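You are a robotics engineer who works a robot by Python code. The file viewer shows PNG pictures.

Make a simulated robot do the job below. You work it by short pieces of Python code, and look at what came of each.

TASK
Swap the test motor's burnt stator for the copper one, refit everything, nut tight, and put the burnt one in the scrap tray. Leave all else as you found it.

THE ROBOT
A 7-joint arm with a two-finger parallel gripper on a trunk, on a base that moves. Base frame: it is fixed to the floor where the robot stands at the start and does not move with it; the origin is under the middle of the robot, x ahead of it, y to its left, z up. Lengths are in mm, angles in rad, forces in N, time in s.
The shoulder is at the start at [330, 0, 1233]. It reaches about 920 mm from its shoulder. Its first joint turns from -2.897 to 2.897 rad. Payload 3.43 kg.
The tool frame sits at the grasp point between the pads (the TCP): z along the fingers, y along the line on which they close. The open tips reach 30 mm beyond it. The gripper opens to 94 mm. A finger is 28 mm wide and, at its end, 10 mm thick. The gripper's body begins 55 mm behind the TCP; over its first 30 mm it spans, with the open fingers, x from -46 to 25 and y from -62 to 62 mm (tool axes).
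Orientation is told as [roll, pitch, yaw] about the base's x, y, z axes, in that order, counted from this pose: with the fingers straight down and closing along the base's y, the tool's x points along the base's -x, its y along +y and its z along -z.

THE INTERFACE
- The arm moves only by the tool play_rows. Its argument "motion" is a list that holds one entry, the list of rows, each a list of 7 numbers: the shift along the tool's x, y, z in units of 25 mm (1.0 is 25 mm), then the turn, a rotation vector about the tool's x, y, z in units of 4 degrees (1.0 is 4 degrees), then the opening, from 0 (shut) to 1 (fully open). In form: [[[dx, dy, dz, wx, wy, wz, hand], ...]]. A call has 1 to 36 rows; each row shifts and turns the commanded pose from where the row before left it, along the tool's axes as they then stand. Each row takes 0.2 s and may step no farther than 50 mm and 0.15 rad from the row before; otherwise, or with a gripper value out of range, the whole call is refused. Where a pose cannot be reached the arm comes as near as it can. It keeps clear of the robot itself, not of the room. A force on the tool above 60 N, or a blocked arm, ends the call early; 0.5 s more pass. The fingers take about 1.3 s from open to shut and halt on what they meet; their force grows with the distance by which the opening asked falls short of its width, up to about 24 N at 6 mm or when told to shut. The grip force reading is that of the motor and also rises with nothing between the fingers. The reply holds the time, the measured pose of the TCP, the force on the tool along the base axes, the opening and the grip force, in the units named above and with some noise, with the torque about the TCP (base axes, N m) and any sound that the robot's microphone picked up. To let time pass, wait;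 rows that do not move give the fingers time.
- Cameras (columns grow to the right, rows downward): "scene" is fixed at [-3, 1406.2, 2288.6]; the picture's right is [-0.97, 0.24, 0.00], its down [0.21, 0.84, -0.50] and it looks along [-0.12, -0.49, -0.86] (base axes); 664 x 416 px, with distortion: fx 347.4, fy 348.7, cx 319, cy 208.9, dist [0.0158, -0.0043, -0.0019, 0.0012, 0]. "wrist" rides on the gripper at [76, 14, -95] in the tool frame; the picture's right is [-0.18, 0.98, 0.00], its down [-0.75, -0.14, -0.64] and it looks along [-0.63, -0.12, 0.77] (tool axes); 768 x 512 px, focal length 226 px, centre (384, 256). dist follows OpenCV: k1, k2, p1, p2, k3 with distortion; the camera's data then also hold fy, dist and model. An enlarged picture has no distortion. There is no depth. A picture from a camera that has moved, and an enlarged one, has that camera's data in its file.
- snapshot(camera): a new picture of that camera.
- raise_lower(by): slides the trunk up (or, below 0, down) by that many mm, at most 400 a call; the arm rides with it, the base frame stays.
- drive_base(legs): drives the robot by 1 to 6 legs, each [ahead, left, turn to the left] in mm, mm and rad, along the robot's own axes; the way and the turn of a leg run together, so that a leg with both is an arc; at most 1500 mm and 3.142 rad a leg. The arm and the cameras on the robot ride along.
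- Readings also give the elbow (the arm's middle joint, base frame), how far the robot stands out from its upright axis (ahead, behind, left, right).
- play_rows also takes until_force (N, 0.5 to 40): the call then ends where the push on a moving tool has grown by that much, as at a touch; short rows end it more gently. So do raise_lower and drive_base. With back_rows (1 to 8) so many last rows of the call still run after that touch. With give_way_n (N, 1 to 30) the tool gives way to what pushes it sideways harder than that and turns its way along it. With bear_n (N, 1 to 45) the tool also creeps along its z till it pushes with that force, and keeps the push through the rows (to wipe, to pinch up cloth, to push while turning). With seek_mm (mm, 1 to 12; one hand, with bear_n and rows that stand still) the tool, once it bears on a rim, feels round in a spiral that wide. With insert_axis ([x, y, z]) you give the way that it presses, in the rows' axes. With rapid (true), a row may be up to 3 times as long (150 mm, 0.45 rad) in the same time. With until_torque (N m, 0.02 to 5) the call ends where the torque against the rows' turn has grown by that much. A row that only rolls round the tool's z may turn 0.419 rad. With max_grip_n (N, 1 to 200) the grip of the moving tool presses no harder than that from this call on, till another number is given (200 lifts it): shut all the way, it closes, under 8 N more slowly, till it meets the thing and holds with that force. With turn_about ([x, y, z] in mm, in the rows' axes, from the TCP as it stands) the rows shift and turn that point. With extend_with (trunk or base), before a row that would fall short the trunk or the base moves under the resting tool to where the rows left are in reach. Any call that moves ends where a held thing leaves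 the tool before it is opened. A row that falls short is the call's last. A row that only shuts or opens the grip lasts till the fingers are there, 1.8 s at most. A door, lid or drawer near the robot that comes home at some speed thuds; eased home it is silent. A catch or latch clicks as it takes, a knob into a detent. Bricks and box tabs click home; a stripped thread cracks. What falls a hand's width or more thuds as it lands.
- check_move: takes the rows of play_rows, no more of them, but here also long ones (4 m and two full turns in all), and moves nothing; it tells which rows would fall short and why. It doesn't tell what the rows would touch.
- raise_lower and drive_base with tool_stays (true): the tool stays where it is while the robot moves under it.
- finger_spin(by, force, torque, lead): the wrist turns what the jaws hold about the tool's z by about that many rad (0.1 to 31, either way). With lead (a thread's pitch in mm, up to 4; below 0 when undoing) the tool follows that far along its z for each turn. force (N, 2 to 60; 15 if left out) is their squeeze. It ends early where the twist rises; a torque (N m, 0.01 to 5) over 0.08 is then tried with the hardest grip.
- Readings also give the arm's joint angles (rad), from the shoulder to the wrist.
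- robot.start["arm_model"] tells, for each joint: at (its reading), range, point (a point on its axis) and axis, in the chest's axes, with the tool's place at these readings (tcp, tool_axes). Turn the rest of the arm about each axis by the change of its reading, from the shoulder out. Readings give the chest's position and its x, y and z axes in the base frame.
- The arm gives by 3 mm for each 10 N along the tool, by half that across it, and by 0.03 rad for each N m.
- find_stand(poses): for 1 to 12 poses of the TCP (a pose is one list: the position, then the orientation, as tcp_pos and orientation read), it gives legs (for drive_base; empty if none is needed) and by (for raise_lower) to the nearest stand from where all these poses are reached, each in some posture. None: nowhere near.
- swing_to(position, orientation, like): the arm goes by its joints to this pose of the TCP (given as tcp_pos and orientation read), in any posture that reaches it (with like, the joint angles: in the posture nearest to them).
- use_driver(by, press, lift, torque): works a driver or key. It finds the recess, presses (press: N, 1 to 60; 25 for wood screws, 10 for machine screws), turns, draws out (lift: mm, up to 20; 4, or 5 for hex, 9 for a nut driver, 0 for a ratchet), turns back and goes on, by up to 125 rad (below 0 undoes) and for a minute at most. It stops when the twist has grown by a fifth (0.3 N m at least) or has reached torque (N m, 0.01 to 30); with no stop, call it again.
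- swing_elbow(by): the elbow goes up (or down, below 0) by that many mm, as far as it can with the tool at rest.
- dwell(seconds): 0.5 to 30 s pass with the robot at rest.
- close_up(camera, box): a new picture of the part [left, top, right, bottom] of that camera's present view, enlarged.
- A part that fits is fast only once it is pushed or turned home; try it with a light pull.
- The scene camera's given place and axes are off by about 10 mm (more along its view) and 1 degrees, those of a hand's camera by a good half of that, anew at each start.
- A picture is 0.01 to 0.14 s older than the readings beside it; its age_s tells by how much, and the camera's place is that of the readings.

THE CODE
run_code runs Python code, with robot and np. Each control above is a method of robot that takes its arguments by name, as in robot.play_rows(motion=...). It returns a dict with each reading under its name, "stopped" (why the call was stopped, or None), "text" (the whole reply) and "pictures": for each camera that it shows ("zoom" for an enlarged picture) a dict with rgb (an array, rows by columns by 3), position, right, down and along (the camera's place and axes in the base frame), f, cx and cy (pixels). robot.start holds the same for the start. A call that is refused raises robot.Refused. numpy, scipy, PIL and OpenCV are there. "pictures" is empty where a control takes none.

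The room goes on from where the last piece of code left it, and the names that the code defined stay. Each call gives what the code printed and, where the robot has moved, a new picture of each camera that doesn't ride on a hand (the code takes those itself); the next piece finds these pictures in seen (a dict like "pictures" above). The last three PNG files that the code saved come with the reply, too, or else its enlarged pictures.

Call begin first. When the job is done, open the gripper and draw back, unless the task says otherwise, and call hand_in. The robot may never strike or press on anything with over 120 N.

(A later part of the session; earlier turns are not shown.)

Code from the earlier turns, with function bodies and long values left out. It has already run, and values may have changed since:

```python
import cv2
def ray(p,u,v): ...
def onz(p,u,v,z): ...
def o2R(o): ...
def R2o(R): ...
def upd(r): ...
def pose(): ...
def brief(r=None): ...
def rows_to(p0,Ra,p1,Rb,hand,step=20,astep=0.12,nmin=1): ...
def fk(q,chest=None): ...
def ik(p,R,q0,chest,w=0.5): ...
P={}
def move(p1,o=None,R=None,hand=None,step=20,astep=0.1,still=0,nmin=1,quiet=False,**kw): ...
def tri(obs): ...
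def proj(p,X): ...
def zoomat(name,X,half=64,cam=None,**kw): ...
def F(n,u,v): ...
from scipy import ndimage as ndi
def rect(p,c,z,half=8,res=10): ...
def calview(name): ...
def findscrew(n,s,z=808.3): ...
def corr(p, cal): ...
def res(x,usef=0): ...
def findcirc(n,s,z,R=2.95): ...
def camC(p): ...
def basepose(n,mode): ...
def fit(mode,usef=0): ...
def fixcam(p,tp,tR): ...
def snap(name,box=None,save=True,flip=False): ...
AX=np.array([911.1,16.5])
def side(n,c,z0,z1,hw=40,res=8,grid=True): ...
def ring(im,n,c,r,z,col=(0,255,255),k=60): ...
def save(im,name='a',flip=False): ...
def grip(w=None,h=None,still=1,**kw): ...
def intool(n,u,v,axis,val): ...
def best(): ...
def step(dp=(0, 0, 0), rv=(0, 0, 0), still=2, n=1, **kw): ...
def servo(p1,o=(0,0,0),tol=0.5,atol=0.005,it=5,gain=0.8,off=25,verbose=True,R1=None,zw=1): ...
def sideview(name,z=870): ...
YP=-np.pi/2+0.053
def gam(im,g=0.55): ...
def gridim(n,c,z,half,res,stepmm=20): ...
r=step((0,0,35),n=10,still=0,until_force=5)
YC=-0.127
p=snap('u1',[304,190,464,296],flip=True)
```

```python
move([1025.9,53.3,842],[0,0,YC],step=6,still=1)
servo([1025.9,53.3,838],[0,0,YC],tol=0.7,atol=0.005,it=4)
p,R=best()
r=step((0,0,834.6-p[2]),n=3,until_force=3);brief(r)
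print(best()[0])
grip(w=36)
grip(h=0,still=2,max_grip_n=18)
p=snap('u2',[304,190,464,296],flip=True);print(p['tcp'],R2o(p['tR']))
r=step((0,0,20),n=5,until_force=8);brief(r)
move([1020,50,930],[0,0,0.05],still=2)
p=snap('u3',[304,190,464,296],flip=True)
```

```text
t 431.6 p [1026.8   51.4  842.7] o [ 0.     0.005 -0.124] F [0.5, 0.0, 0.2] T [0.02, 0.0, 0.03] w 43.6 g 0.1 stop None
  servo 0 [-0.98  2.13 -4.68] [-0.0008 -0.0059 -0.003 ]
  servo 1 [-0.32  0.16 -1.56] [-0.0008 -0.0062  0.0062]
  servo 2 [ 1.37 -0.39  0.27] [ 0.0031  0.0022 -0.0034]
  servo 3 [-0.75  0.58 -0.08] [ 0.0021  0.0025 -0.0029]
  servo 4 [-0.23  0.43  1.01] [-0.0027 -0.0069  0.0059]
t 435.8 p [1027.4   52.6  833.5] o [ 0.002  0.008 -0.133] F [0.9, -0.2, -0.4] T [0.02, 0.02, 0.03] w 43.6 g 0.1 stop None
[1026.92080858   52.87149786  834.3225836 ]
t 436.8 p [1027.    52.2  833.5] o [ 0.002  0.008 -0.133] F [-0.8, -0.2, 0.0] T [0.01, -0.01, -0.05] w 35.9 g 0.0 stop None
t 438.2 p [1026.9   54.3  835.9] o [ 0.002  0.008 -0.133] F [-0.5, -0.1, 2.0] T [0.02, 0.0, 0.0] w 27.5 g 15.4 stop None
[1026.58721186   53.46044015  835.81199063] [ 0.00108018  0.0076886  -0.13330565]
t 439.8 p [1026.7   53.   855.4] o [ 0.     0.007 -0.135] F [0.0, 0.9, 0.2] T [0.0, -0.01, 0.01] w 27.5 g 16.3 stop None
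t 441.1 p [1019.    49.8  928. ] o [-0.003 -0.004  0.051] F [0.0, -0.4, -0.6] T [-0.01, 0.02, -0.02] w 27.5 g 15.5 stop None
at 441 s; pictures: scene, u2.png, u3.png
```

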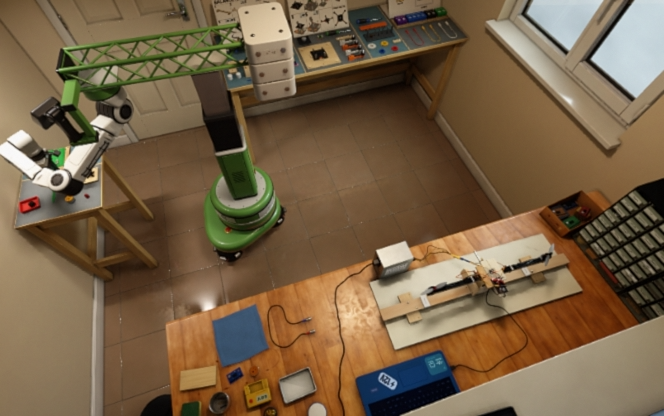

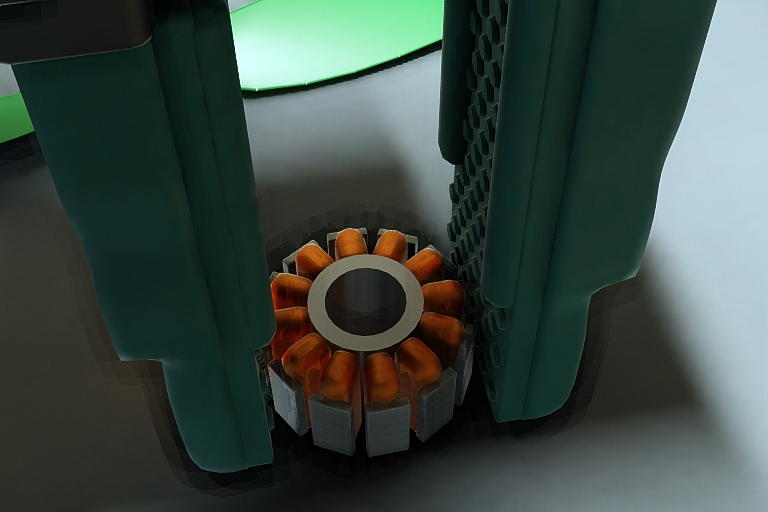

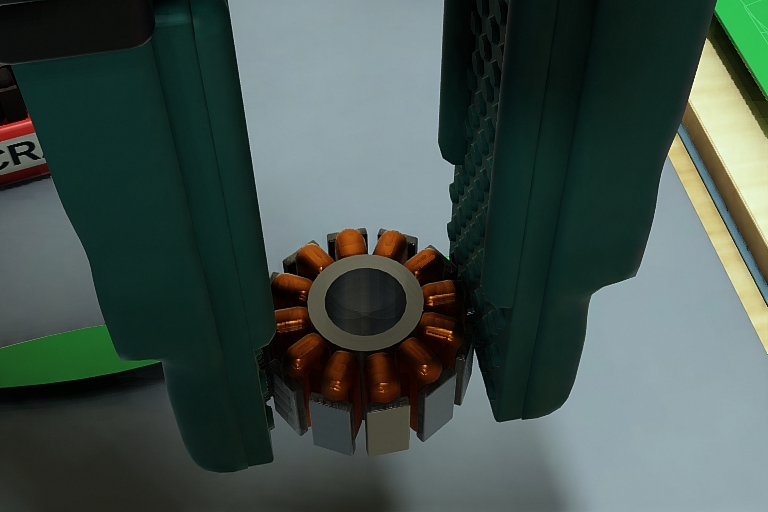

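```python
c=intool(*F('u3',365.5,302.5),2,17.4);print('stator centre in tool',c)
print('burnt ref',intool(*F('t9',370,262),2,863.7-846.5))
R1=o2R([0,0,0.05]); offs_=R1@np.array([c[0],c[1],0]); T=np.r_[AX,0]-offs_; print(T)
move([T[0],T[1],935],[0,0,0.05])
move([T[0],T[1],916],[0,0,0.05],step=8,still=1)
servo([T[0],T[1],914],[0,0,0.05],tol=0.7,atol=0.006,it=3)
p,R=best()
r=step((0,0,888-p[2]),n=16,until_force=3);brief(r)
p=snap('u4',[304,190,464,296],flip=True);print(p['tcp'],R2o(p['tR']))
```

```text
stator centre in tool [ 0.72817339  0.06333234 17.4       ]
burnt ref [-0.61680601 -0.33715472 17.2       ]
[911.83042866  16.47314031   0.        ]
t 442.7 p [911.3  17.6 936.9] o [0.004 0.002 0.052] F [0.6, 0.3, 0.0] T [0.02, -0.02, -0.01] w 27.5 g 15.7 stop None
t 444.1 p [912.5  16.  916.2] o [ 0.001 -0.002  0.054] F [-0.1, -0.9, -1.5] T [0.03, 0.02, -0.01] w 27.5 g 16.2 stop None
  servo 0 [ 0.04  0.66 -2.14] [-0.0004  0.0022 -0.0036]
  servo 1 [-1.08  0.82 -0.92] [-0.0006  0.0032 -0.0031]
  servo 2 [-0.3   0.37  0.57] [-0.0009 -0.0041  0.0064]
  servo 3 [ 0.44 -0.94  0.1 ] [-0.0005  0.0045 -0.0041]
t 450.0 p [911.8  16.4 887.8] o [ 0.001 -0.005  0.054] F [0.9, 0.0, -0.9] T [0.03, 0.01, 0.01] w 27.5 g 15.7 stop None
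[911.61283615  16.24108825 888.10472977] [ 0.00078219 -0.00400218  0.05336569]
at 450 s; pictures: scene, u4.png
```

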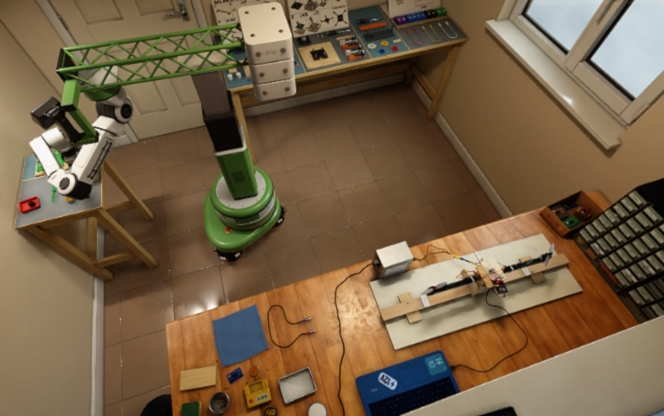

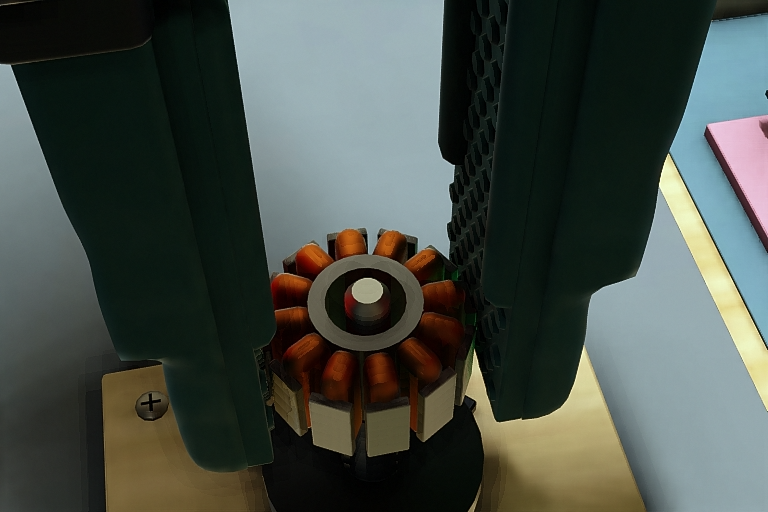

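```python
r=step((0,0,-27),n=27,still=0,until_force=5);brief(r)
r=upd(robot.dwell(seconds=0.6));brief(r)
p=snap('u5',[304,190,464,296],flip=True);print(p['tcp'],R2o(p['tR']))
```

```text
t 455.8 p [911.7  16.5 865.4] o [-0.001 -0.004  0.053] F [-1.7, 0.0, 0.7] T [-0.02, 0.06, -0.02] w 27.5 g 16.4 stop stopped in row 26: the force on the tool changed by as much as was asked; the commanded pose now lies on the row's line, as far along as the tool got
t 456.4 p [911.7  16.5 865.4] o [-0.001 -0.004  0.053] F [-0.4, -0.2, 1.0] T [0.01, 0.07, -0.01] w 27.5 g 15.4 stop None
[911.06173465  16.74710839 864.9498233 ] [-0.00121506 -0.00390634  0.05348157]
at 456 s; pictures: scene, u5.png
```

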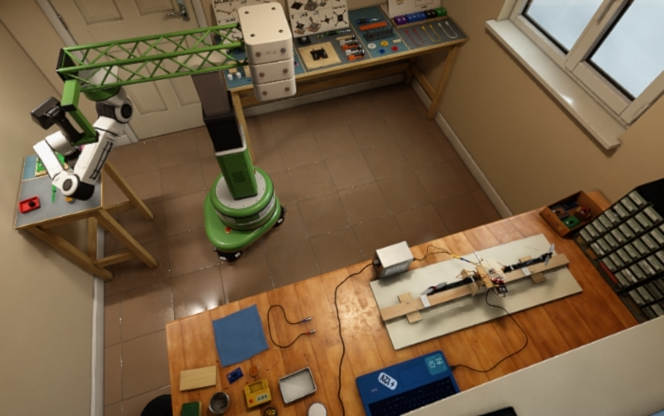

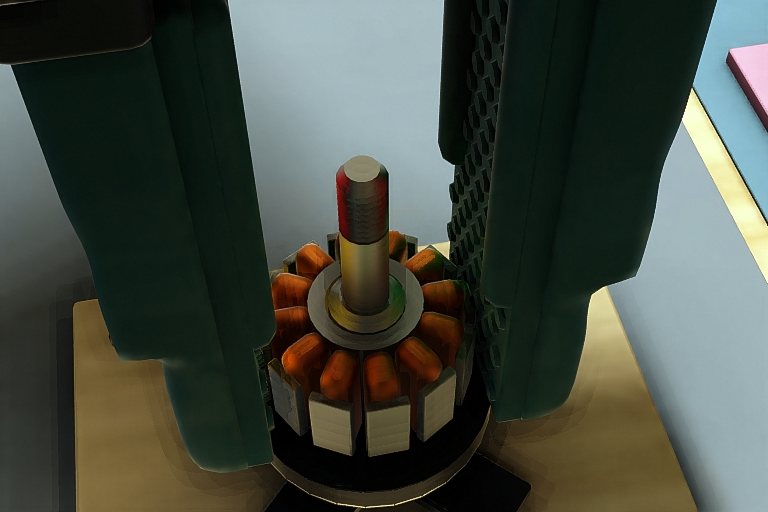

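```python
r=step((0,0,-1.5),n=3,still=3);brief(r);print(r.get('mean force'))
r=step((0,0,1.2),n=1,still=2);brief(r)
grip(w=42)
r=step((0,0,50),n=10,still=0,until_force=5);brief(r)
move([911,16.5,950],[0,0,0])
sideview('s4')
save(np.hstack([side('s3',AX,815,880,22,13),side('s4',AX,815,880,22,13)]))
```

```text
t 457.6 p [911.8  16.5 865.4] o [-0.001 -0.003  0.053] F [-0.6, 0.4, 4.2] T [-0.01, 0.04, -0.02] w 27.5 g 16.1 stop None
[-0.8, -0.19, 3.65]
t 458.3 p [911.7  16.5 865.4] o [-0.001 -0.004  0.053] F [-1.0, 0.3, 0.6] T [0.0, 0.04, 0.01] w 27.5 g 16.1 stop None
t 459.3 p [911.9  16.6 865. ] o [-0.001 -0.003  0.053] F [0.0, -0.2, -0.1] T [-0.02, -0.03, -0.04] w 41.7 g 0.0 stop None
t 461.8 p [912.   17.1 915. ] o [-0.002 -0.005  0.055] F [-0.2, -1.1, -0.8] T [-0.02, 0.01, 0.01] w 41.7 g 0.1 stop None
t 462.6 p [910.8  16.2 949.4] o [ 0.001  0.004 -0.005] F [-0.6, 0.2, -0.4] T [0.01, -0.02, -0.05] w 41.7 g 0.1 stop None
t 465.5 p [822.7 114.1 958.2] o [ 0.001 -0.751 -0.9  ] F [-0.9, -0.1, -0.1] T [-0.02, -0.01, -0.04] w 93.8 g 0.1 stop None
t 467.0 p [826.4 114.2 871.5] o [ 0.    -0.751 -0.899] F [0.6, 0.5, 0.9] T [0.0, -0.01, -0.01] w 93.8 g 0.0 stop None
at 467 s; pictures: scene, a.png
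```

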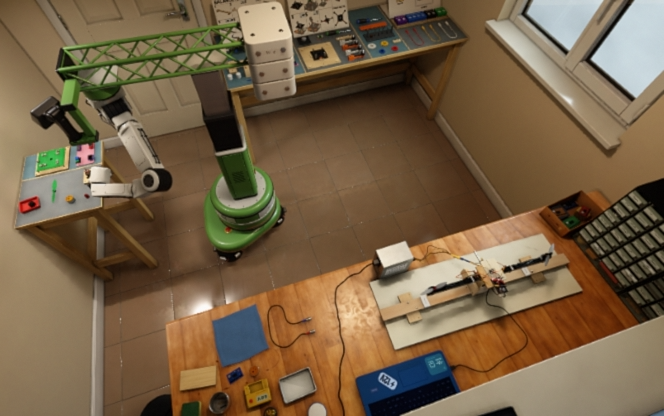

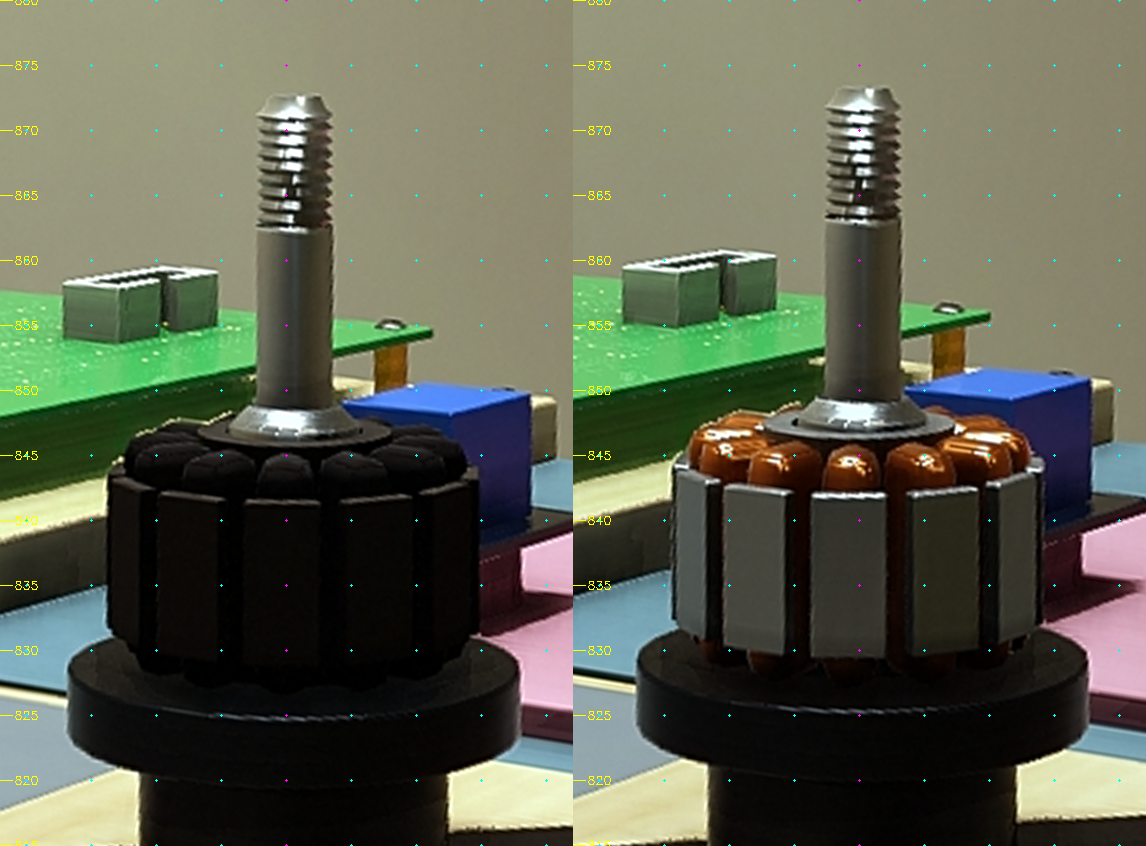

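```python
move([825,115,960],[0,-0.75,-0.9])
move([995,155.3,930],[0,0,0],step=30,hand=52/94)
move([995,155.3,870],[0,0,0],step=15,still=2)
p=snap('v0',[304,170,464,276],save=False)
a=rect('v0',[995,155.3],825,25,10)[0]
move([995,155.3,843],[0,0,0],step=6,still=1,until_force=3)
servo([995,155.3,839],[0,0,0],tol=0.7,atol=0.005,it=4)
p,R=best()
r=step((0,0,835.5-p[2]),n=3,until_force=3);brief(r)
grip(w=42)
grip(h=0,still=2,max_grip_n=20)
p=snap('v1',[304,190,464,296],flip=True);print(p['tcp'],R2o(p['tR']))
r=step((0,0,20),n=5,until_force=8);brief(r)
move([990,140,940],[0,0,0],still=2)
p=snap('v2',[304,190,464,296],flip=True)
```

```text
t 468.4 p [824.8 114.8 960. ] o [-0.003 -0.751 -0.9  ] F [0.2, -0.3, 0.1] T [-0.01, -0.01, -0.02] w 93.8 g 0.1 stop None
t 471.4 p [996.2 155.9 930.5] o [ 0.004  0.001 -0.002] F [0.3, 0.1, 0.2] T [-0.01, -0.03, -0.02] w 51.7 g 0.1 stop None
t 472.9 p [996.2 156.6 869.1] o [ 0.002  0.001 -0.002] F [-0.3, -0.9, -0.2] T [0.01, 0.0, 0.01] w 51.7 g 0.2 stop None
t 474.4 p [994.2 154.7 843.3] o [-0.008  0.004 -0.001] F [0.3, 0.3, 0.6] T [0.03, 0.0, 0.0] w 51.7 g 0.0 stop None
  servo 0 [ 1.03  0.78 -4.82] [ 0.0067 -0.0034  0.0018]
  servo 1 [ 0.08  0.6  -0.61] [ 0.0021  0.0039 -0.0047]
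  servo 2 [ 0.35  0.94 -0.8 ] [ 0.0022  0.0038 -0.0034]
  servo 3 [ 0.73 -0.59 -1.13] [-0.0011 -0.0054  0.0043]
  servo 4 [-1.09 -0.63  0.55] [-0.0039  0.0027 -0.0019]
t 478.8 p [996.8 155.8 834.4] o [ 0.003 -0.001  0.002] F [0.3, -0.1, -0.4] T [0.03, 0.0, 0.03] w 51.7 g 0.1 stop None
t 479.9 p [995.4 156.3 834.6] o [ 0.003 -0.001  0.002] F [-0.2, 1.1, 0.5] T [0.01, 0.01, 0.01] w 41.7 g 0.1 stop None
t 481.3 p [995.9 156.7 834.2] o [ 0.003 -0.001  0.002] F [0.1, 0.2, 0.4] T [-0.02, -0.01, 0.01] w 35.2 g 17.9 stop None
[995.42971866 156.37122501 834.7922811 ] [ 0.00306988 -0.00076621  0.00086653]
t 482.9 p [995.8 155.6 854.8] o [ 0.003 -0.001  0.002] F [-0.5, -0.5, 0.8] T [0.02, -0.01, 0.03] w 35.2 g 18.2 stop None
t 484.4 p [989.4 140.2 939.9] o [ 0.003 -0.001  0.003] F [0.3, 0.0, -0.3] T [0.0, 0.02, -0.01] w 35.2 g 18.1 stop None
at 484 s; pictures: scene, v1.png, v2.png
```

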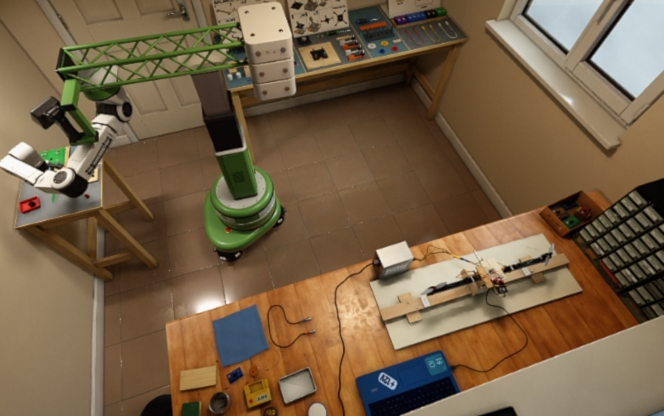

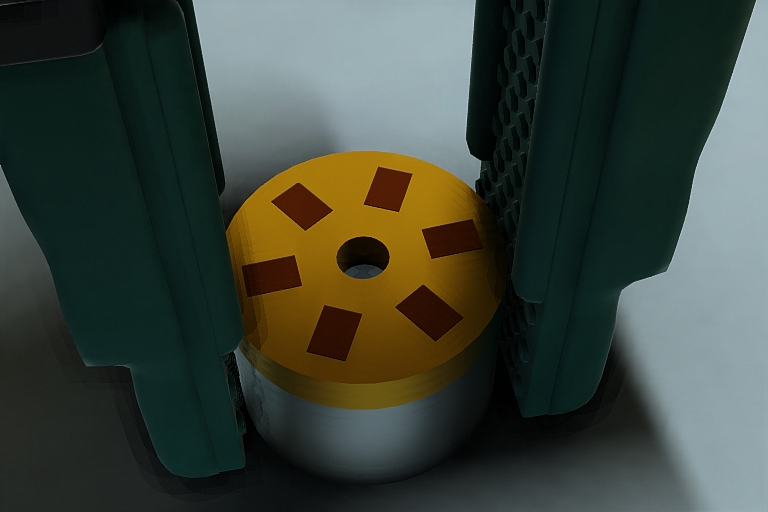

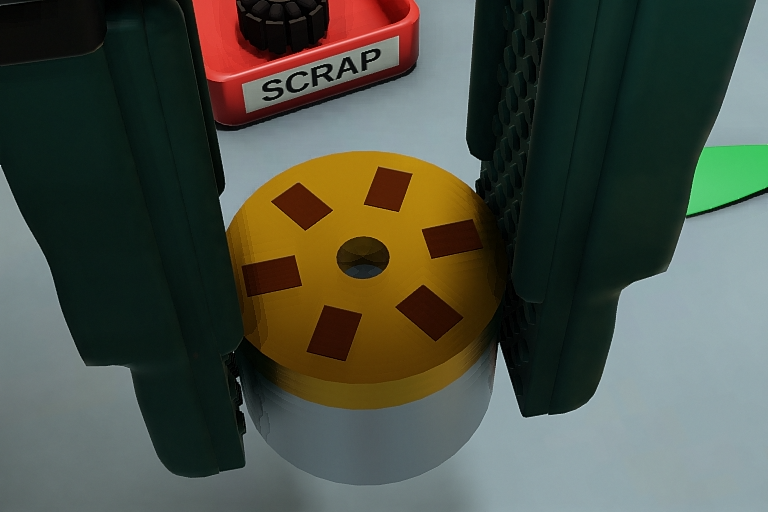

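```python
c=intool(*F('v2',363,258),2,9.7);print('bell centre in tool',c)
R1=o2R([0,0,0]); T=np.r_[AX,0]-R1@np.array([c[0],c[1],0]); print(T)
move([T[0],T[1],935],[0,0,0])
move([T[0],T[1],916],[0,0,0],step=8,still=1)
servo([T[0],T[1],914],[0,0,0],tol=0.8,atol=0.006,it=2)
p,R=best()
r=step((0,0,894-p[2]),n=10,until_force=3);brief(r)
servo([T[0],T[1],893],[0,0,0],tol=0.5,atol=0.007,it=4,zw=0.3)
r=step((0,0,-14),n=14,until_force=3);brief(r)
p=snap('v3',[304,190,464,296],flip=True);print(p['tcp'],R2o(p['tR']))
```

```text
bell centre in tool [-0.60773819 -0.01817826  9.7       ]
[910.49226181  16.51817826   0.        ]
t 486.5 p [909.2  16.9 934.9] o [-0.003  0.    -0.001] F [-0.1, 0.2, -0.5] T [-0.05, -0.02, 0.04] w 35.2 g 18.3 stop None
t 487.4 p [911.7  17.  916.5] o [-0.003  0.002 -0.001] F [-0.6, 0.5, 0.0] T [0.01, 0.04, -0.01] w 35.2 g 18.8 stop None
  servo 0 [-0.43 -0.59 -1.77] [ 0.0039 -0.0024 -0.    ]
  servo 1 [-0.01  0.25 -1.24] [-0.0044  0.0007 -0.0011]
  servo 2 [-1.76  0.96  0.7 ] [-0.0033  0.0021 -0.0001]
t 491.5 p [911.6  16.  896.2] o [ 0.003 -0.002  0.001] F [-0.4, -0.8, -1.0] T [0.0, 0.03, 0.0] w 35.2 g 18.0 stop None
  servo 0 [-0.95  0.78 -2.83] [-0.0039  0.0019 -0.0002]
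  servo 1 [ 0.28 -0.    0.2 ] [ 0.006  -0.0005 -0.0014]
t 495.6 p [910.8  17.6 878.9] o [-0.006  0.     0.001] F [-0.4, -1.7, 0.1] T [0.01, 0.03, 0.01] w 35.2 g 18.3 stop None
[910.61051988  17.91209674 878.87463872] [-0.0049157   0.00060571  0.00126851]
at 496 s; pictures: scene, v3.png
```

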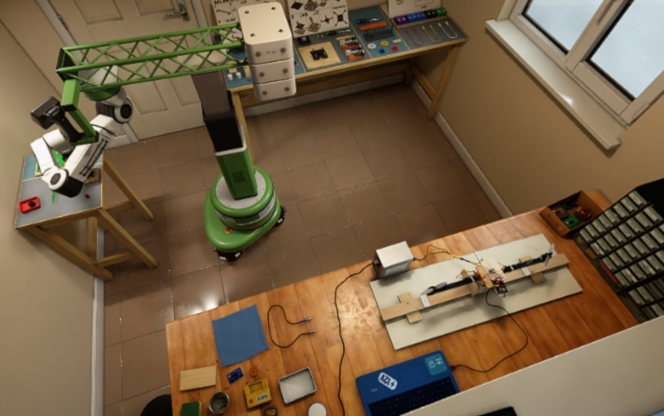

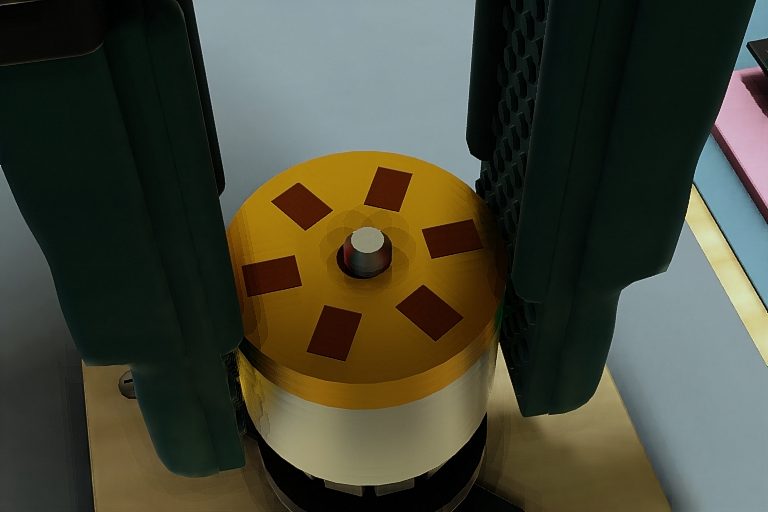

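```python
r=step((0,-0.6,0),n=1,still=1);brief(r)
r=step((0,0,-18),n=18,still=0,until_force=5);brief(r)
r=upd(robot.dwell(seconds=0.6));brief(r)
p=snap('v4',[304,190,464,296],flip=True);print(p['tcp'],R2o(p['tR']))
save(P['b2']['rgb'],'a',True)
```

```text
t 496.1 p [910.8  17.6 878.9] o [-0.006  0.     0.001] F [0.9, -0.3, -0.8] T [-0.01, 0.02, 0.01] w 35.2 g 18.1 stop None
t 497.4 p [910.9  17.6 878.4] o [-0.006  0.     0.001] F [0.3, -0.5, 1.4] T [0.01, 0.02, -0.02] w 35.2 g 18.0 stop stopped in row 4: the force on the tool changed by as much as was asked; the commanded pose now lies on the row's line, as far along as the tool got
t 498.0 p [910.9  17.6 878.4] o [-0.006  0.     0.001] F [-0.6, 0.0, 0.6] T [-0.01, 0.02, 0.04] w 35.2 g 17.7 stop None
[910.7423124   17.90684082 878.36066648] [-0.00488621  0.00078312  0.00116364]
at 498 s; pictures: scene, v4.png, a.png
```

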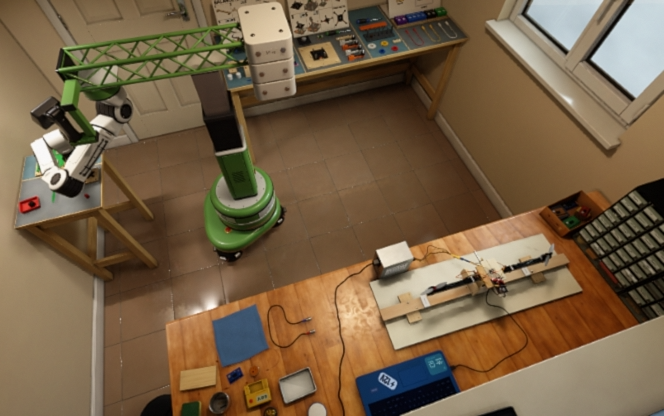

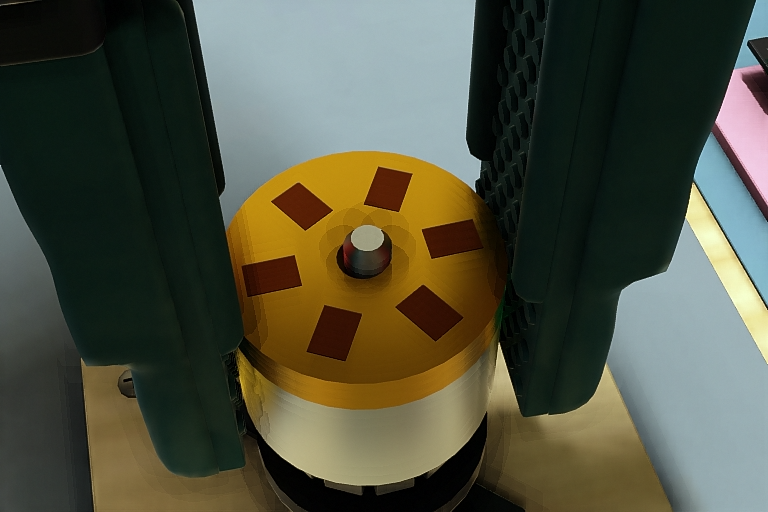

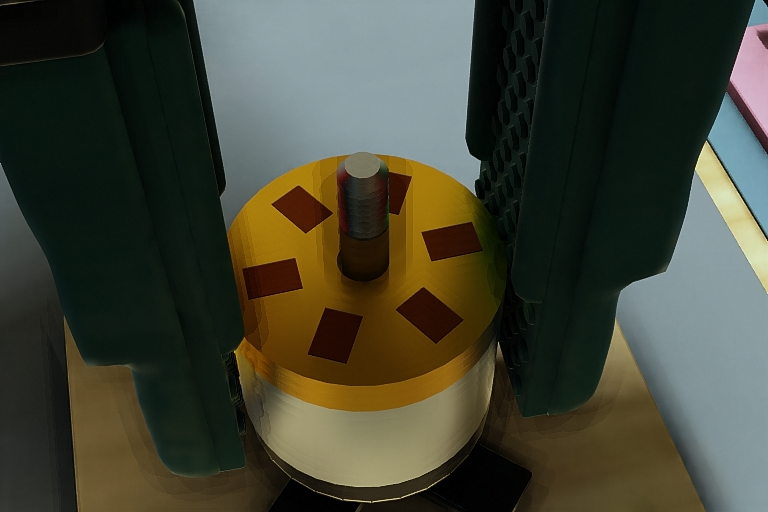

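```python
r=step((0,0,2),n=1,still=1);brief(r)
r=step((0,-0.7,0),n=1,still=3);brief(r);print(r['mean force'])
p=snap('v5',[352,225,416,268],flip=True);print(p['tcp'],R2o(p['tR']))
r=step((0,0,-19),n=19,still=0,until_force=4);brief(r)
r=upd(robot.dwell(seconds=0.6));brief(r)
p=snap('v6',[304,190,464,296],flip=True);print(p['tcp'],R2o(p['tR']))
```

```text
t 498.4 p [910.8  16.3 880.1] o [-0.005  0.     0.001] F [0.2, 0.2, -0.2] T [-0.03, -0.01, 0.01] w 35.2 g 18.1 stop None
t 499.3 p [910.8  16.3 880.2] o [-0.005  0.     0.001] F [0.3, -0.1, -0.6] T [-0.02, 0.0, 0.04] w 35.2 g 18.1 stop None
[-0.11, -0.02, -0.06]
[911.26918221  16.18124446 879.99586445] [-0.00408009  0.00091969  0.0004513 ]
t 500.8 p [911.5  16.5 878.4] o [-0.005  0.     0.001] F [-1.0, -0.1, 1.0] T [-0.01, 0.03, 0.01] w 35.2 g 17.9 stop stopped in row 5: the force on the tool changed by as much as was asked; the commanded pose now lies on the row's line, as far along as the tool got
t 501.4 p [911.5  16.5 878.4] o [-0.006  0.     0.001] F [0.1, -0.6, 0.7] T [-0.02, 0.01, 0.04] w 35.2 g 18.2 stop None
[911.29196862  16.41971508 878.06607752] [-0.00474173  0.00068483  0.00049937]
at 501 s; pictures: scene, v5.png, v6.png
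```

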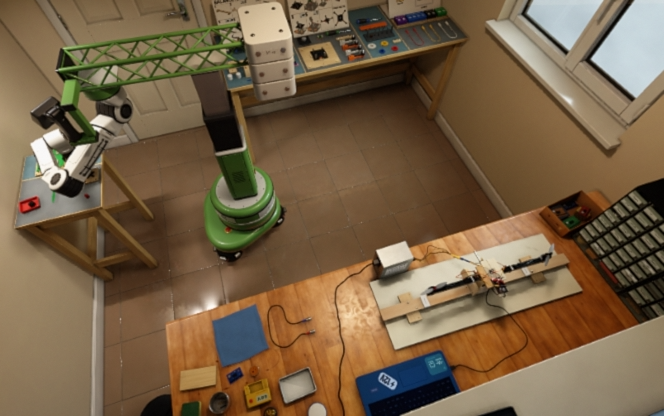

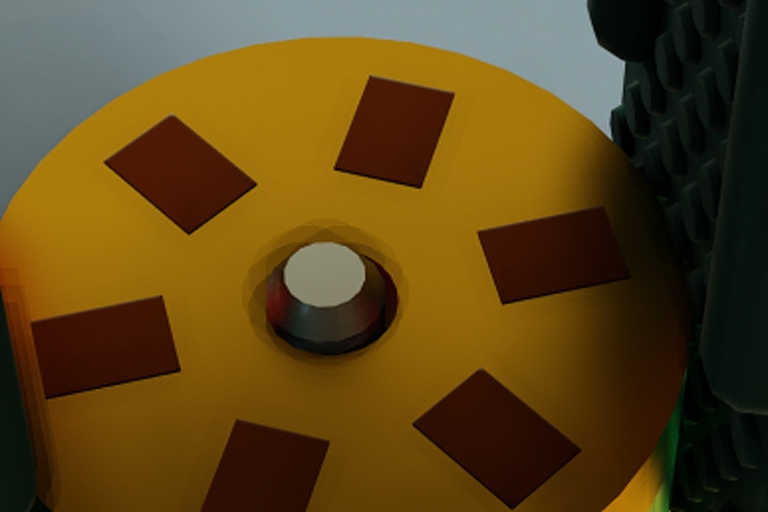

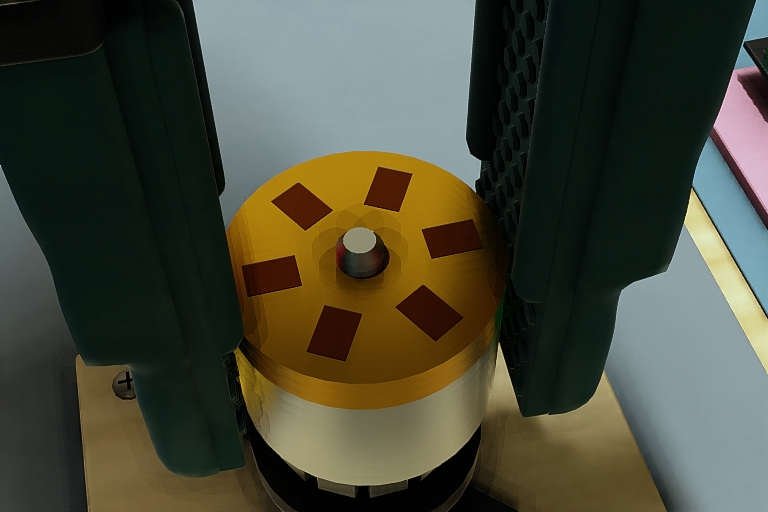

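```python
def shafttop(n):
    im=P[n]['rgb'][::-1,::-1].astype(float)
    sat=(im.max(2)-im.min(2))/(im.max(2)+1); g=im.mean(2)
    m=(sat<0.3)&(g>90); m[:180]=0;m[380:]=0;m[:,:230]=0;m[:,440:]=0
    m=ndi.binary_opening(m,iterations=4); l,k_=ndi.label(m)
    if k_==0: return None
    i=1+np.argmax(ndi.sum(m,l,range(1,k_+1))); cy,cx=ndi.center_of_mass(l==i); return cx,cy
r=step((0,0,1.5),n=1,still=2);brief(r)
for i in range(5):
    p=snap('v7',[352,225,416,268],flip=True)
    uv=shafttop('v7'); s_=intool(*F('v7',*uv),2,p['tcp'][2]-872.9); e=s_[:2]-c[:2]
    print(np.round(uv,1),p['tcp'].round(2),'shaft - hole (tool x,y)',e.round(2))
    if abs(e[1])<0.18: break
    r=step((0,np.clip(e[1]*0.7,-0.35,0.35),0),n=1,still=2)
r=step((0,0,-19),n=19,still=0,until_force=4);brief(r)
r=upd(robot.dwell(seconds=0.6));brief(r)
p=snap('v8',[304,190,464,296],flip=True);print(p['tcp'],R2o(p['tR']))
```

```text
t 502.1 p [910.6  17.5 879.4] o [-0.005  0.     0.001] F [-0.4, -0.5, 0.5] T [-0.02, 0.02, 0.01] w 35.2 g 18.2 stop None
[318.8 273.2] [910.87  16.92 879.94] shaft - hole (tool x,y) [-0.02  0.66]
[321.7 271. ] [910.96  17.03 879.64] shaft - hole (tool x,y) [0.1  0.53]
[322.  270.7] [910.91  17.04 879.64] shaft - hole (tool x,y) [0.09 0.51]
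[341.5 279.6] [911.    17.31 879.74] shaft - hole (tool x,y) [ 0.73 -0.33]
[326.5 261.3] [909.22  16.38 879.92] shaft - hole (tool x,y) [-0.66  0.17]
t 506.4 p [910.8  17.4 878.3] o [-0.006  0.     0.001] F [0.2, 0.6, -0.3] T [0.01, 0.01, 0.0] w 35.2 g 18.0 stop stopped in row 5: the force on the tool changed by as much as was asked; the commanded pose now lies on the row's line, as far along as the tool got
t 507.0 p [910.9  17.5 878.8] o [-0.006  0.     0.001] F [0.0, 0.1, -0.3] T [-0.03, -0.03, -0.02] w 35.2 g 18.1 stop None
[910.57109534  17.58435487 878.60636712] [-0.00461524  0.00144328  0.0005358 ]
at 507 s; pictures: scene, v7.png, v8.png
```

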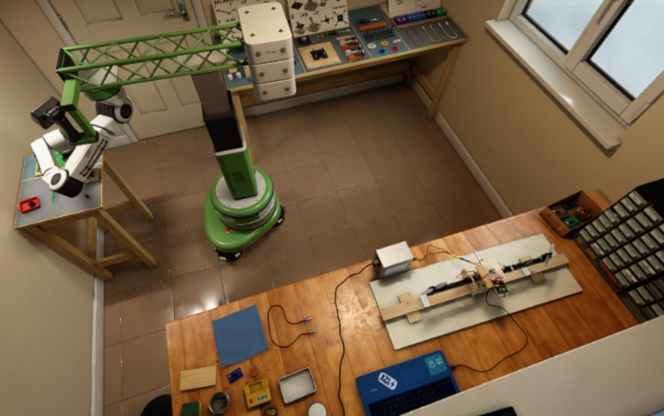

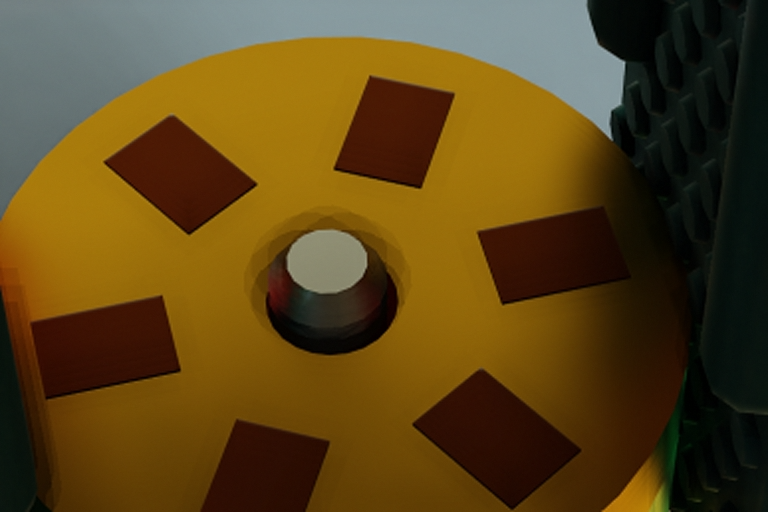

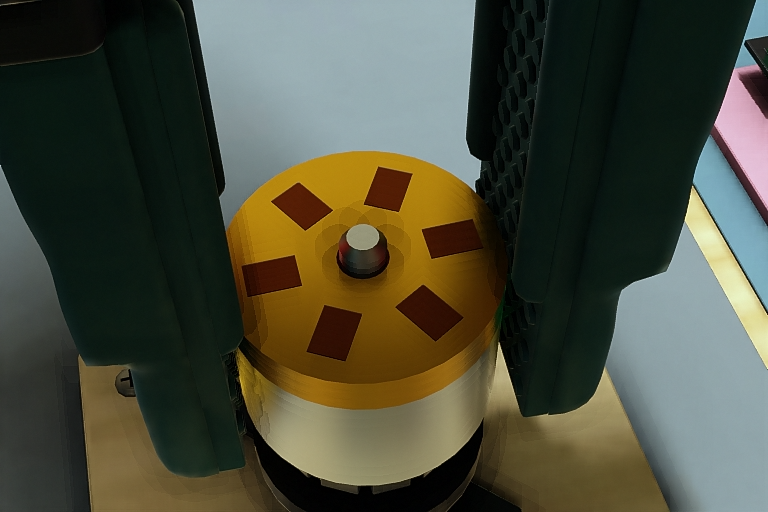

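```python
r=upd(robot.play_rows(motion=[[[0,0,0,0,0,0,0]]*10],bear_n=5,seek_mm=1.5));print(r['text'])
p=snap('v9',[304,190,464,296],flip=True);print(p['tcp'],R2o(p['tR']))
```

```text
clock: 518.9
tcp_pos: [911.4, 17.4, 865.1]
orientation: [-0.004, -0.004, 0.021]
contact_force: [0.6, -0.7, -0.1]
mean force: [-0.88, -0.27, 3.77]
torque: [0.01, 0.0, -0.01]
grip_width: 34.8
grip_force: 18.1
joint angles: [-0.981, 1.246, 1.836, 2.079, -1.155, -1.503, -1.173]
elbow: [805.2, 327.8, 1104.6]
joints allow a turn about the tool's z of: [1.92, -2.094]
the tool went since the first touch: [-0.5, 0.2, 0.4]
trunk travel left (down, up): [-429.0, 181.0]
robot x, y, heading: [254.4, 58.7, 0.002]
stands out: [764.0, 450.0, 341.0, 317.0]
chest position: [579.9, 59.1, 1232.5]
chest axes: [[1.0, -0.0005, -0.0002], [0.0005, 1.0, -0.0001], [0.0002, 0.0001, 1.0]]
stopped in row 10: it sank and bears again, or is held from two sides; the commanded pose is now the measured one
[910.67099491  17.00022109 865.16942184] [-0.00359714 -0.00399795  0.0198194 ]
at 519 s; pictures: scene, v9.png
```

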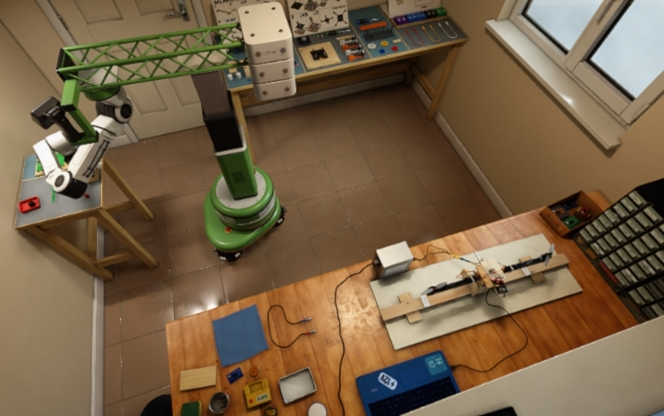

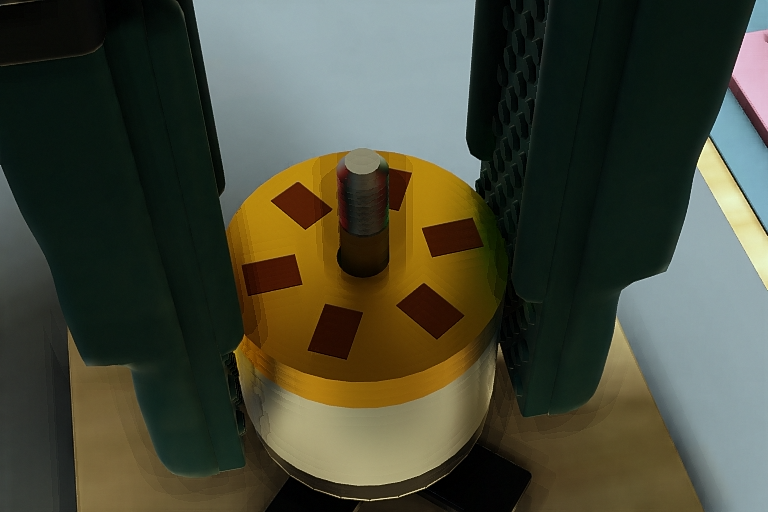

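```python
grip(w=50)
r=step((0,0,55),n=11,still=0,until_force=5);brief(r)
move([930,25,945],[0,0,0])
r=upd(robot.swing_elbow(by=70));print(r['joint angles'],r['elbow'])
move([1090.5,69.6,930],[0,0,YP],hand=32/94)
move([1090.5,69.6,860],[0,0,YP],step=15,still=2)
p=snap('q0',[304,170,464,276],flip=True)
save(gridim('q0',[1090,70],809.6,24,14,4))
```

```text
t 519.9 p [909.2  18.1 865.1] o [-0.004 -0.002  0.021] F [0.0, 0.5, 0.6] T [0.0, 0.02, 0.01] w 49.9 g 0.0 stop None
t 522.4 p [909.1  17.6 919.7] o [-0.004 -0.002  0.021] F [-0.3, 0.6, 0.5] T [0.01, 0.04, -0.01] w 49.9 g 0.0 stop None
t 523.4 p [931.2  22.9 945.2] o [-0.002 -0.003  0.002] F [-0.5, 0.5, 0.1] T [-0.04, 0.01, 0.01] w 49.9 g 0.0 stop None
[-0.944, 1.468, 1.737, 2.096, -1.395, -1.477, -1.171] [826.1, 336.1, 1186.9]
t 528.0 p [1088.5   69.9  929.9] o [-0.006 -0.001 -1.525] F [0.1, 0.1, 0.7] T [0.0, 0.01, 0.01] w 32.1 g 0.1 stop None
t 529.5 p [1092.7   69.7  860.4] o [ 0.005  0.006 -1.515] F [0.1, -0.6, 0.2] T [-0.01, -0.01, 0.03] w 32.1 g 0.1 stop None
at 530 s; pictures: scene, q0.png, a.png
```

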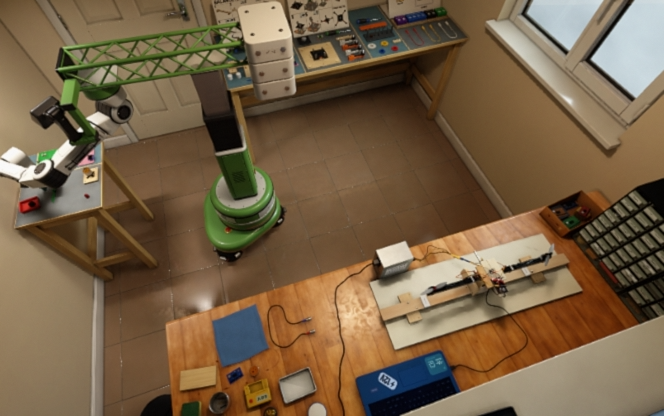

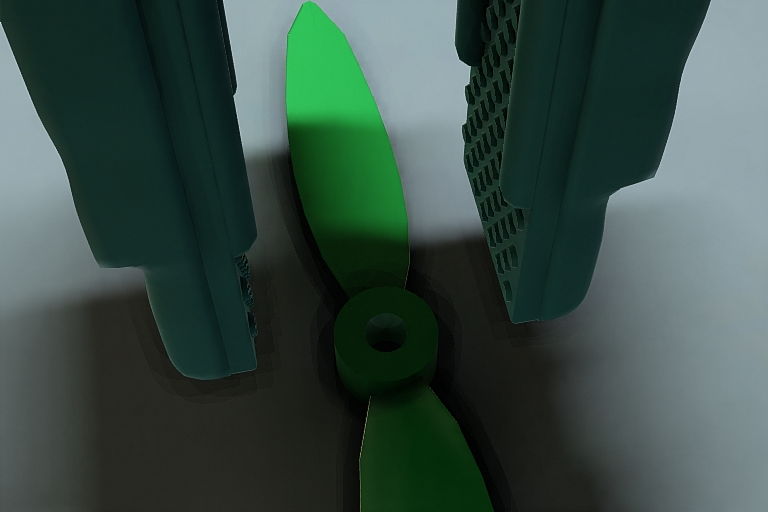

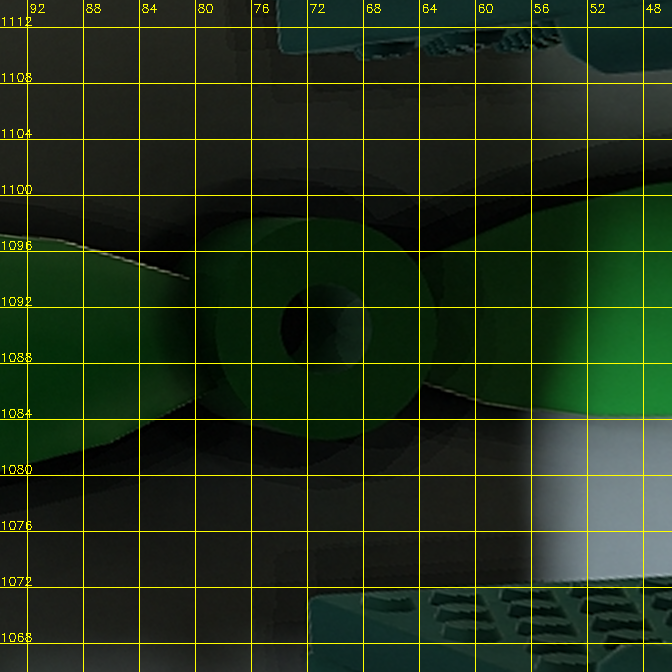

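```python
move([1090.5,70.4,840],[0,0,YP],step=6,still=1,until_force=3)
servo([1090.5,70.4,836],[0,0,YP],tol=0.7,atol=0.005,it=4)
p,R=best()
r=step((0,0,831.8-p[2]),n=4,until_force=3);brief(r)
grip(w=22)
grip(h=0,still=2,max_grip_n=15)
p=snap('q1',[304,190,464,296],flip=True);print(p['tcp'],R2o(p['tR']))
r=step((0,0,20),n=5,until_force=8);brief(r)
move([1080,65,935],[0,0,YP],still=2)
p=snap('q2',[304,190,464,296],flip=True)
save(gam(P['p5']['rgb']),'a',True);save(gam(P['q2']['rgb']),'q2',True)
```

```text
t 530.8 p [1088.8   71.   838.9] o [ 0.001 -0.004 -1.515] F [0.6, 0.3, 0.3] T [-0.02, 0.04, 0.01] w 32.1 g 0.0 stop None
  servo 0 [ 1.75  0.07 -3.27] [ 0.0035 -0.0001 -0.0028]
  servo 1 [-1.08 -0.27 -0.86] [ 0.0036 -0.0004  0.006 ]
  servo 2 [ 0.29 -0.35 -0.17] [-0.0065  0.0012 -0.0046]
  servo 3 [-1.13  0.67 -0.07] [ 0.0031 -0.0006 -0.0038]
  servo 4 [0.85 0.17 1.91] [ 0.0039 -0.0014  0.0055]
t 534.9 p [1089.    71.1  833.2] o [-0.002 -0.004 -1.522] F [-0.6, -0.5, -0.4] T [-0.01, 0.0, -0.02] w 32.1 g 0.1 stop None
t 535.9 p [1089.5   71.2  833.4] o [-0.002 -0.004 -1.522] F [-0.6, -0.4, -0.3] T [0.0, -0.02, 0.01] w 21.6 g 0.2 stop None
t 537.3 p [1089.3   70.9  833. ] o [-0.002 -0.004 -1.522] F [-0.4, -0.1, 1.1] T [0.03, -0.04, 0.01] w 15.3 g 15.3 stop None
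[1089.44993784   70.34874411  832.64134255] [-0.00257406 -0.00298492 -1.52215886]
t 538.9 p [1089.7   70.2  853.7] o [-0.002 -0.004 -1.522] F [0.0, 0.6, -0.3] T [0.02, -0.01, -0.02] w 15.3 g 14.6 stop None
t 540.4 p [1080.7   65.4  934.7] o [ 0.002  0.005 -1.523] F [0.3, -0.3, -0.8] T [-0.02, 0.01, 0.0] w 15.3 g 14.3 stop None
at 540 s; pictures: scene, q1.png, a.png, q2.png
```

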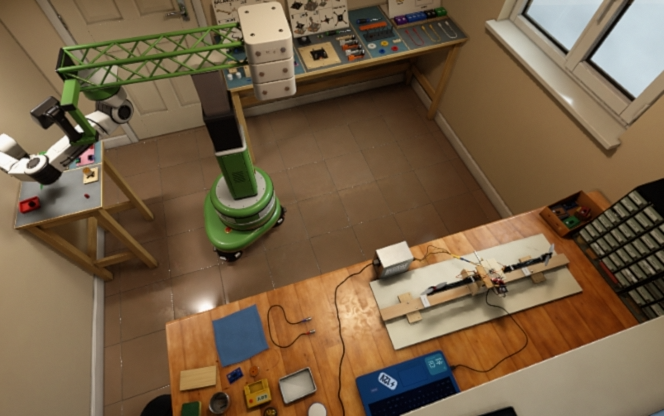

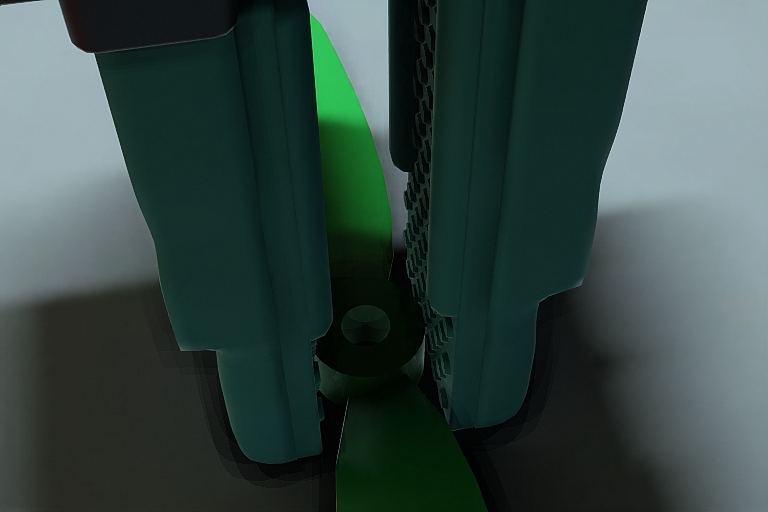

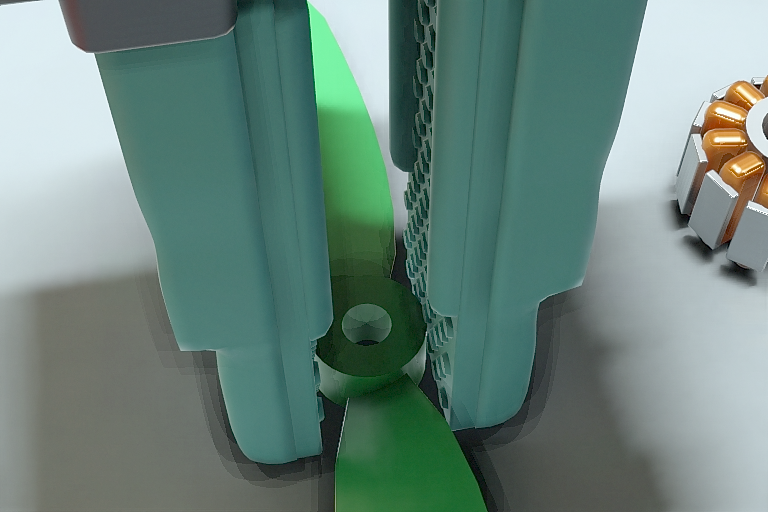

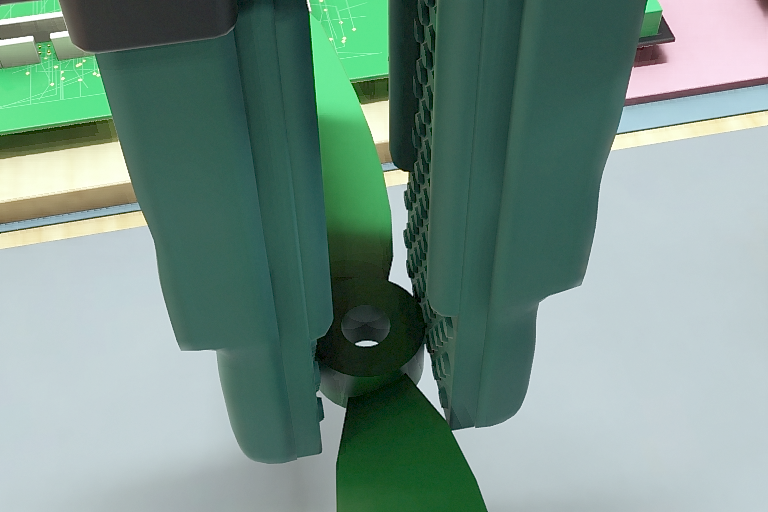

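```python
c=intool(*F('q2',365.5,326),2,23.4);print('hub centre in tool',c)
R1=o2R([0,0,YP]); T=np.array([911.1,16.6,0])-R1@np.array([c[0],c[1],0]); print(T)
move([T[0],T[1],935],[0,0,YP])
move([T[0],T[1],914],[0,0,YP],step=8,still=1)
servo([T[0],T[1],910],[0,0,YP],tol=0.5,atol=0.007,it=5,zw=0.3)
r=step((0,0,-25),n=25,still=0,until_force=3);brief(r)
r=upd(robot.dwell(seconds=0.6));brief(r)
p=snap('q3',[304,190,464,296],save=False);print(p['tcp'],R2o(p['tR']));save(gam(p['rgb'],0.7),'q3',True)
```

```text
hub centre in tool [ 0.34203441  0.11167339 23.4       ]
[911.00660276  16.25252994   0.        ]
t 542.6 p [910.8  17.  936.4] o [-0.003  0.002 -1.512] F [0.1, 0.1, 0.3] T [0.0, 0.01, 0.01] w 15.3 g 14.0 stop None
t 543.8 p [910.4  14.2 912.2] o [ 0.002 -0.002 -1.522] F [0.7, -0.4, 0.0] T [0.01, -0.01, -0.02] w 15.3 g 15.1 stop None
  servo 0 [ 0.05  2.46 -2.06] [0.002  0.0029 0.0047]
  servo 1 [ 0.38 -0.1  -1.36] [ 0.0013  0.0009 -0.0032]
  servo 2 [-0.04 -0.36 -0.31] [ 0.0008 -0.0003 -0.0035]
t 546.8 p [911.2  16.4 906.8] o [-0.001  0.001 -1.514] F [0.6, 0.8, -0.8] T [0.03, 0.06, 0.0] w 15.3 g 15.1 stop stopped in row 6: the force on the tool changed by as much as was asked; the commanded pose now lies on the row's line, as far along as the tool got
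t 547.4 p [911.2  16.3 906.8] o [-0.001  0.001 -1.514] F [-0.2, 1.6, 1.3] T [0.0, 0.04, 0.01] w 15.3 g 14.7 stop None
[910.86888244  16.52410663 906.93425245] [-0.00064447  0.0006505  -1.5143967 ]
at 547 s; pictures: scene, q3.png
```

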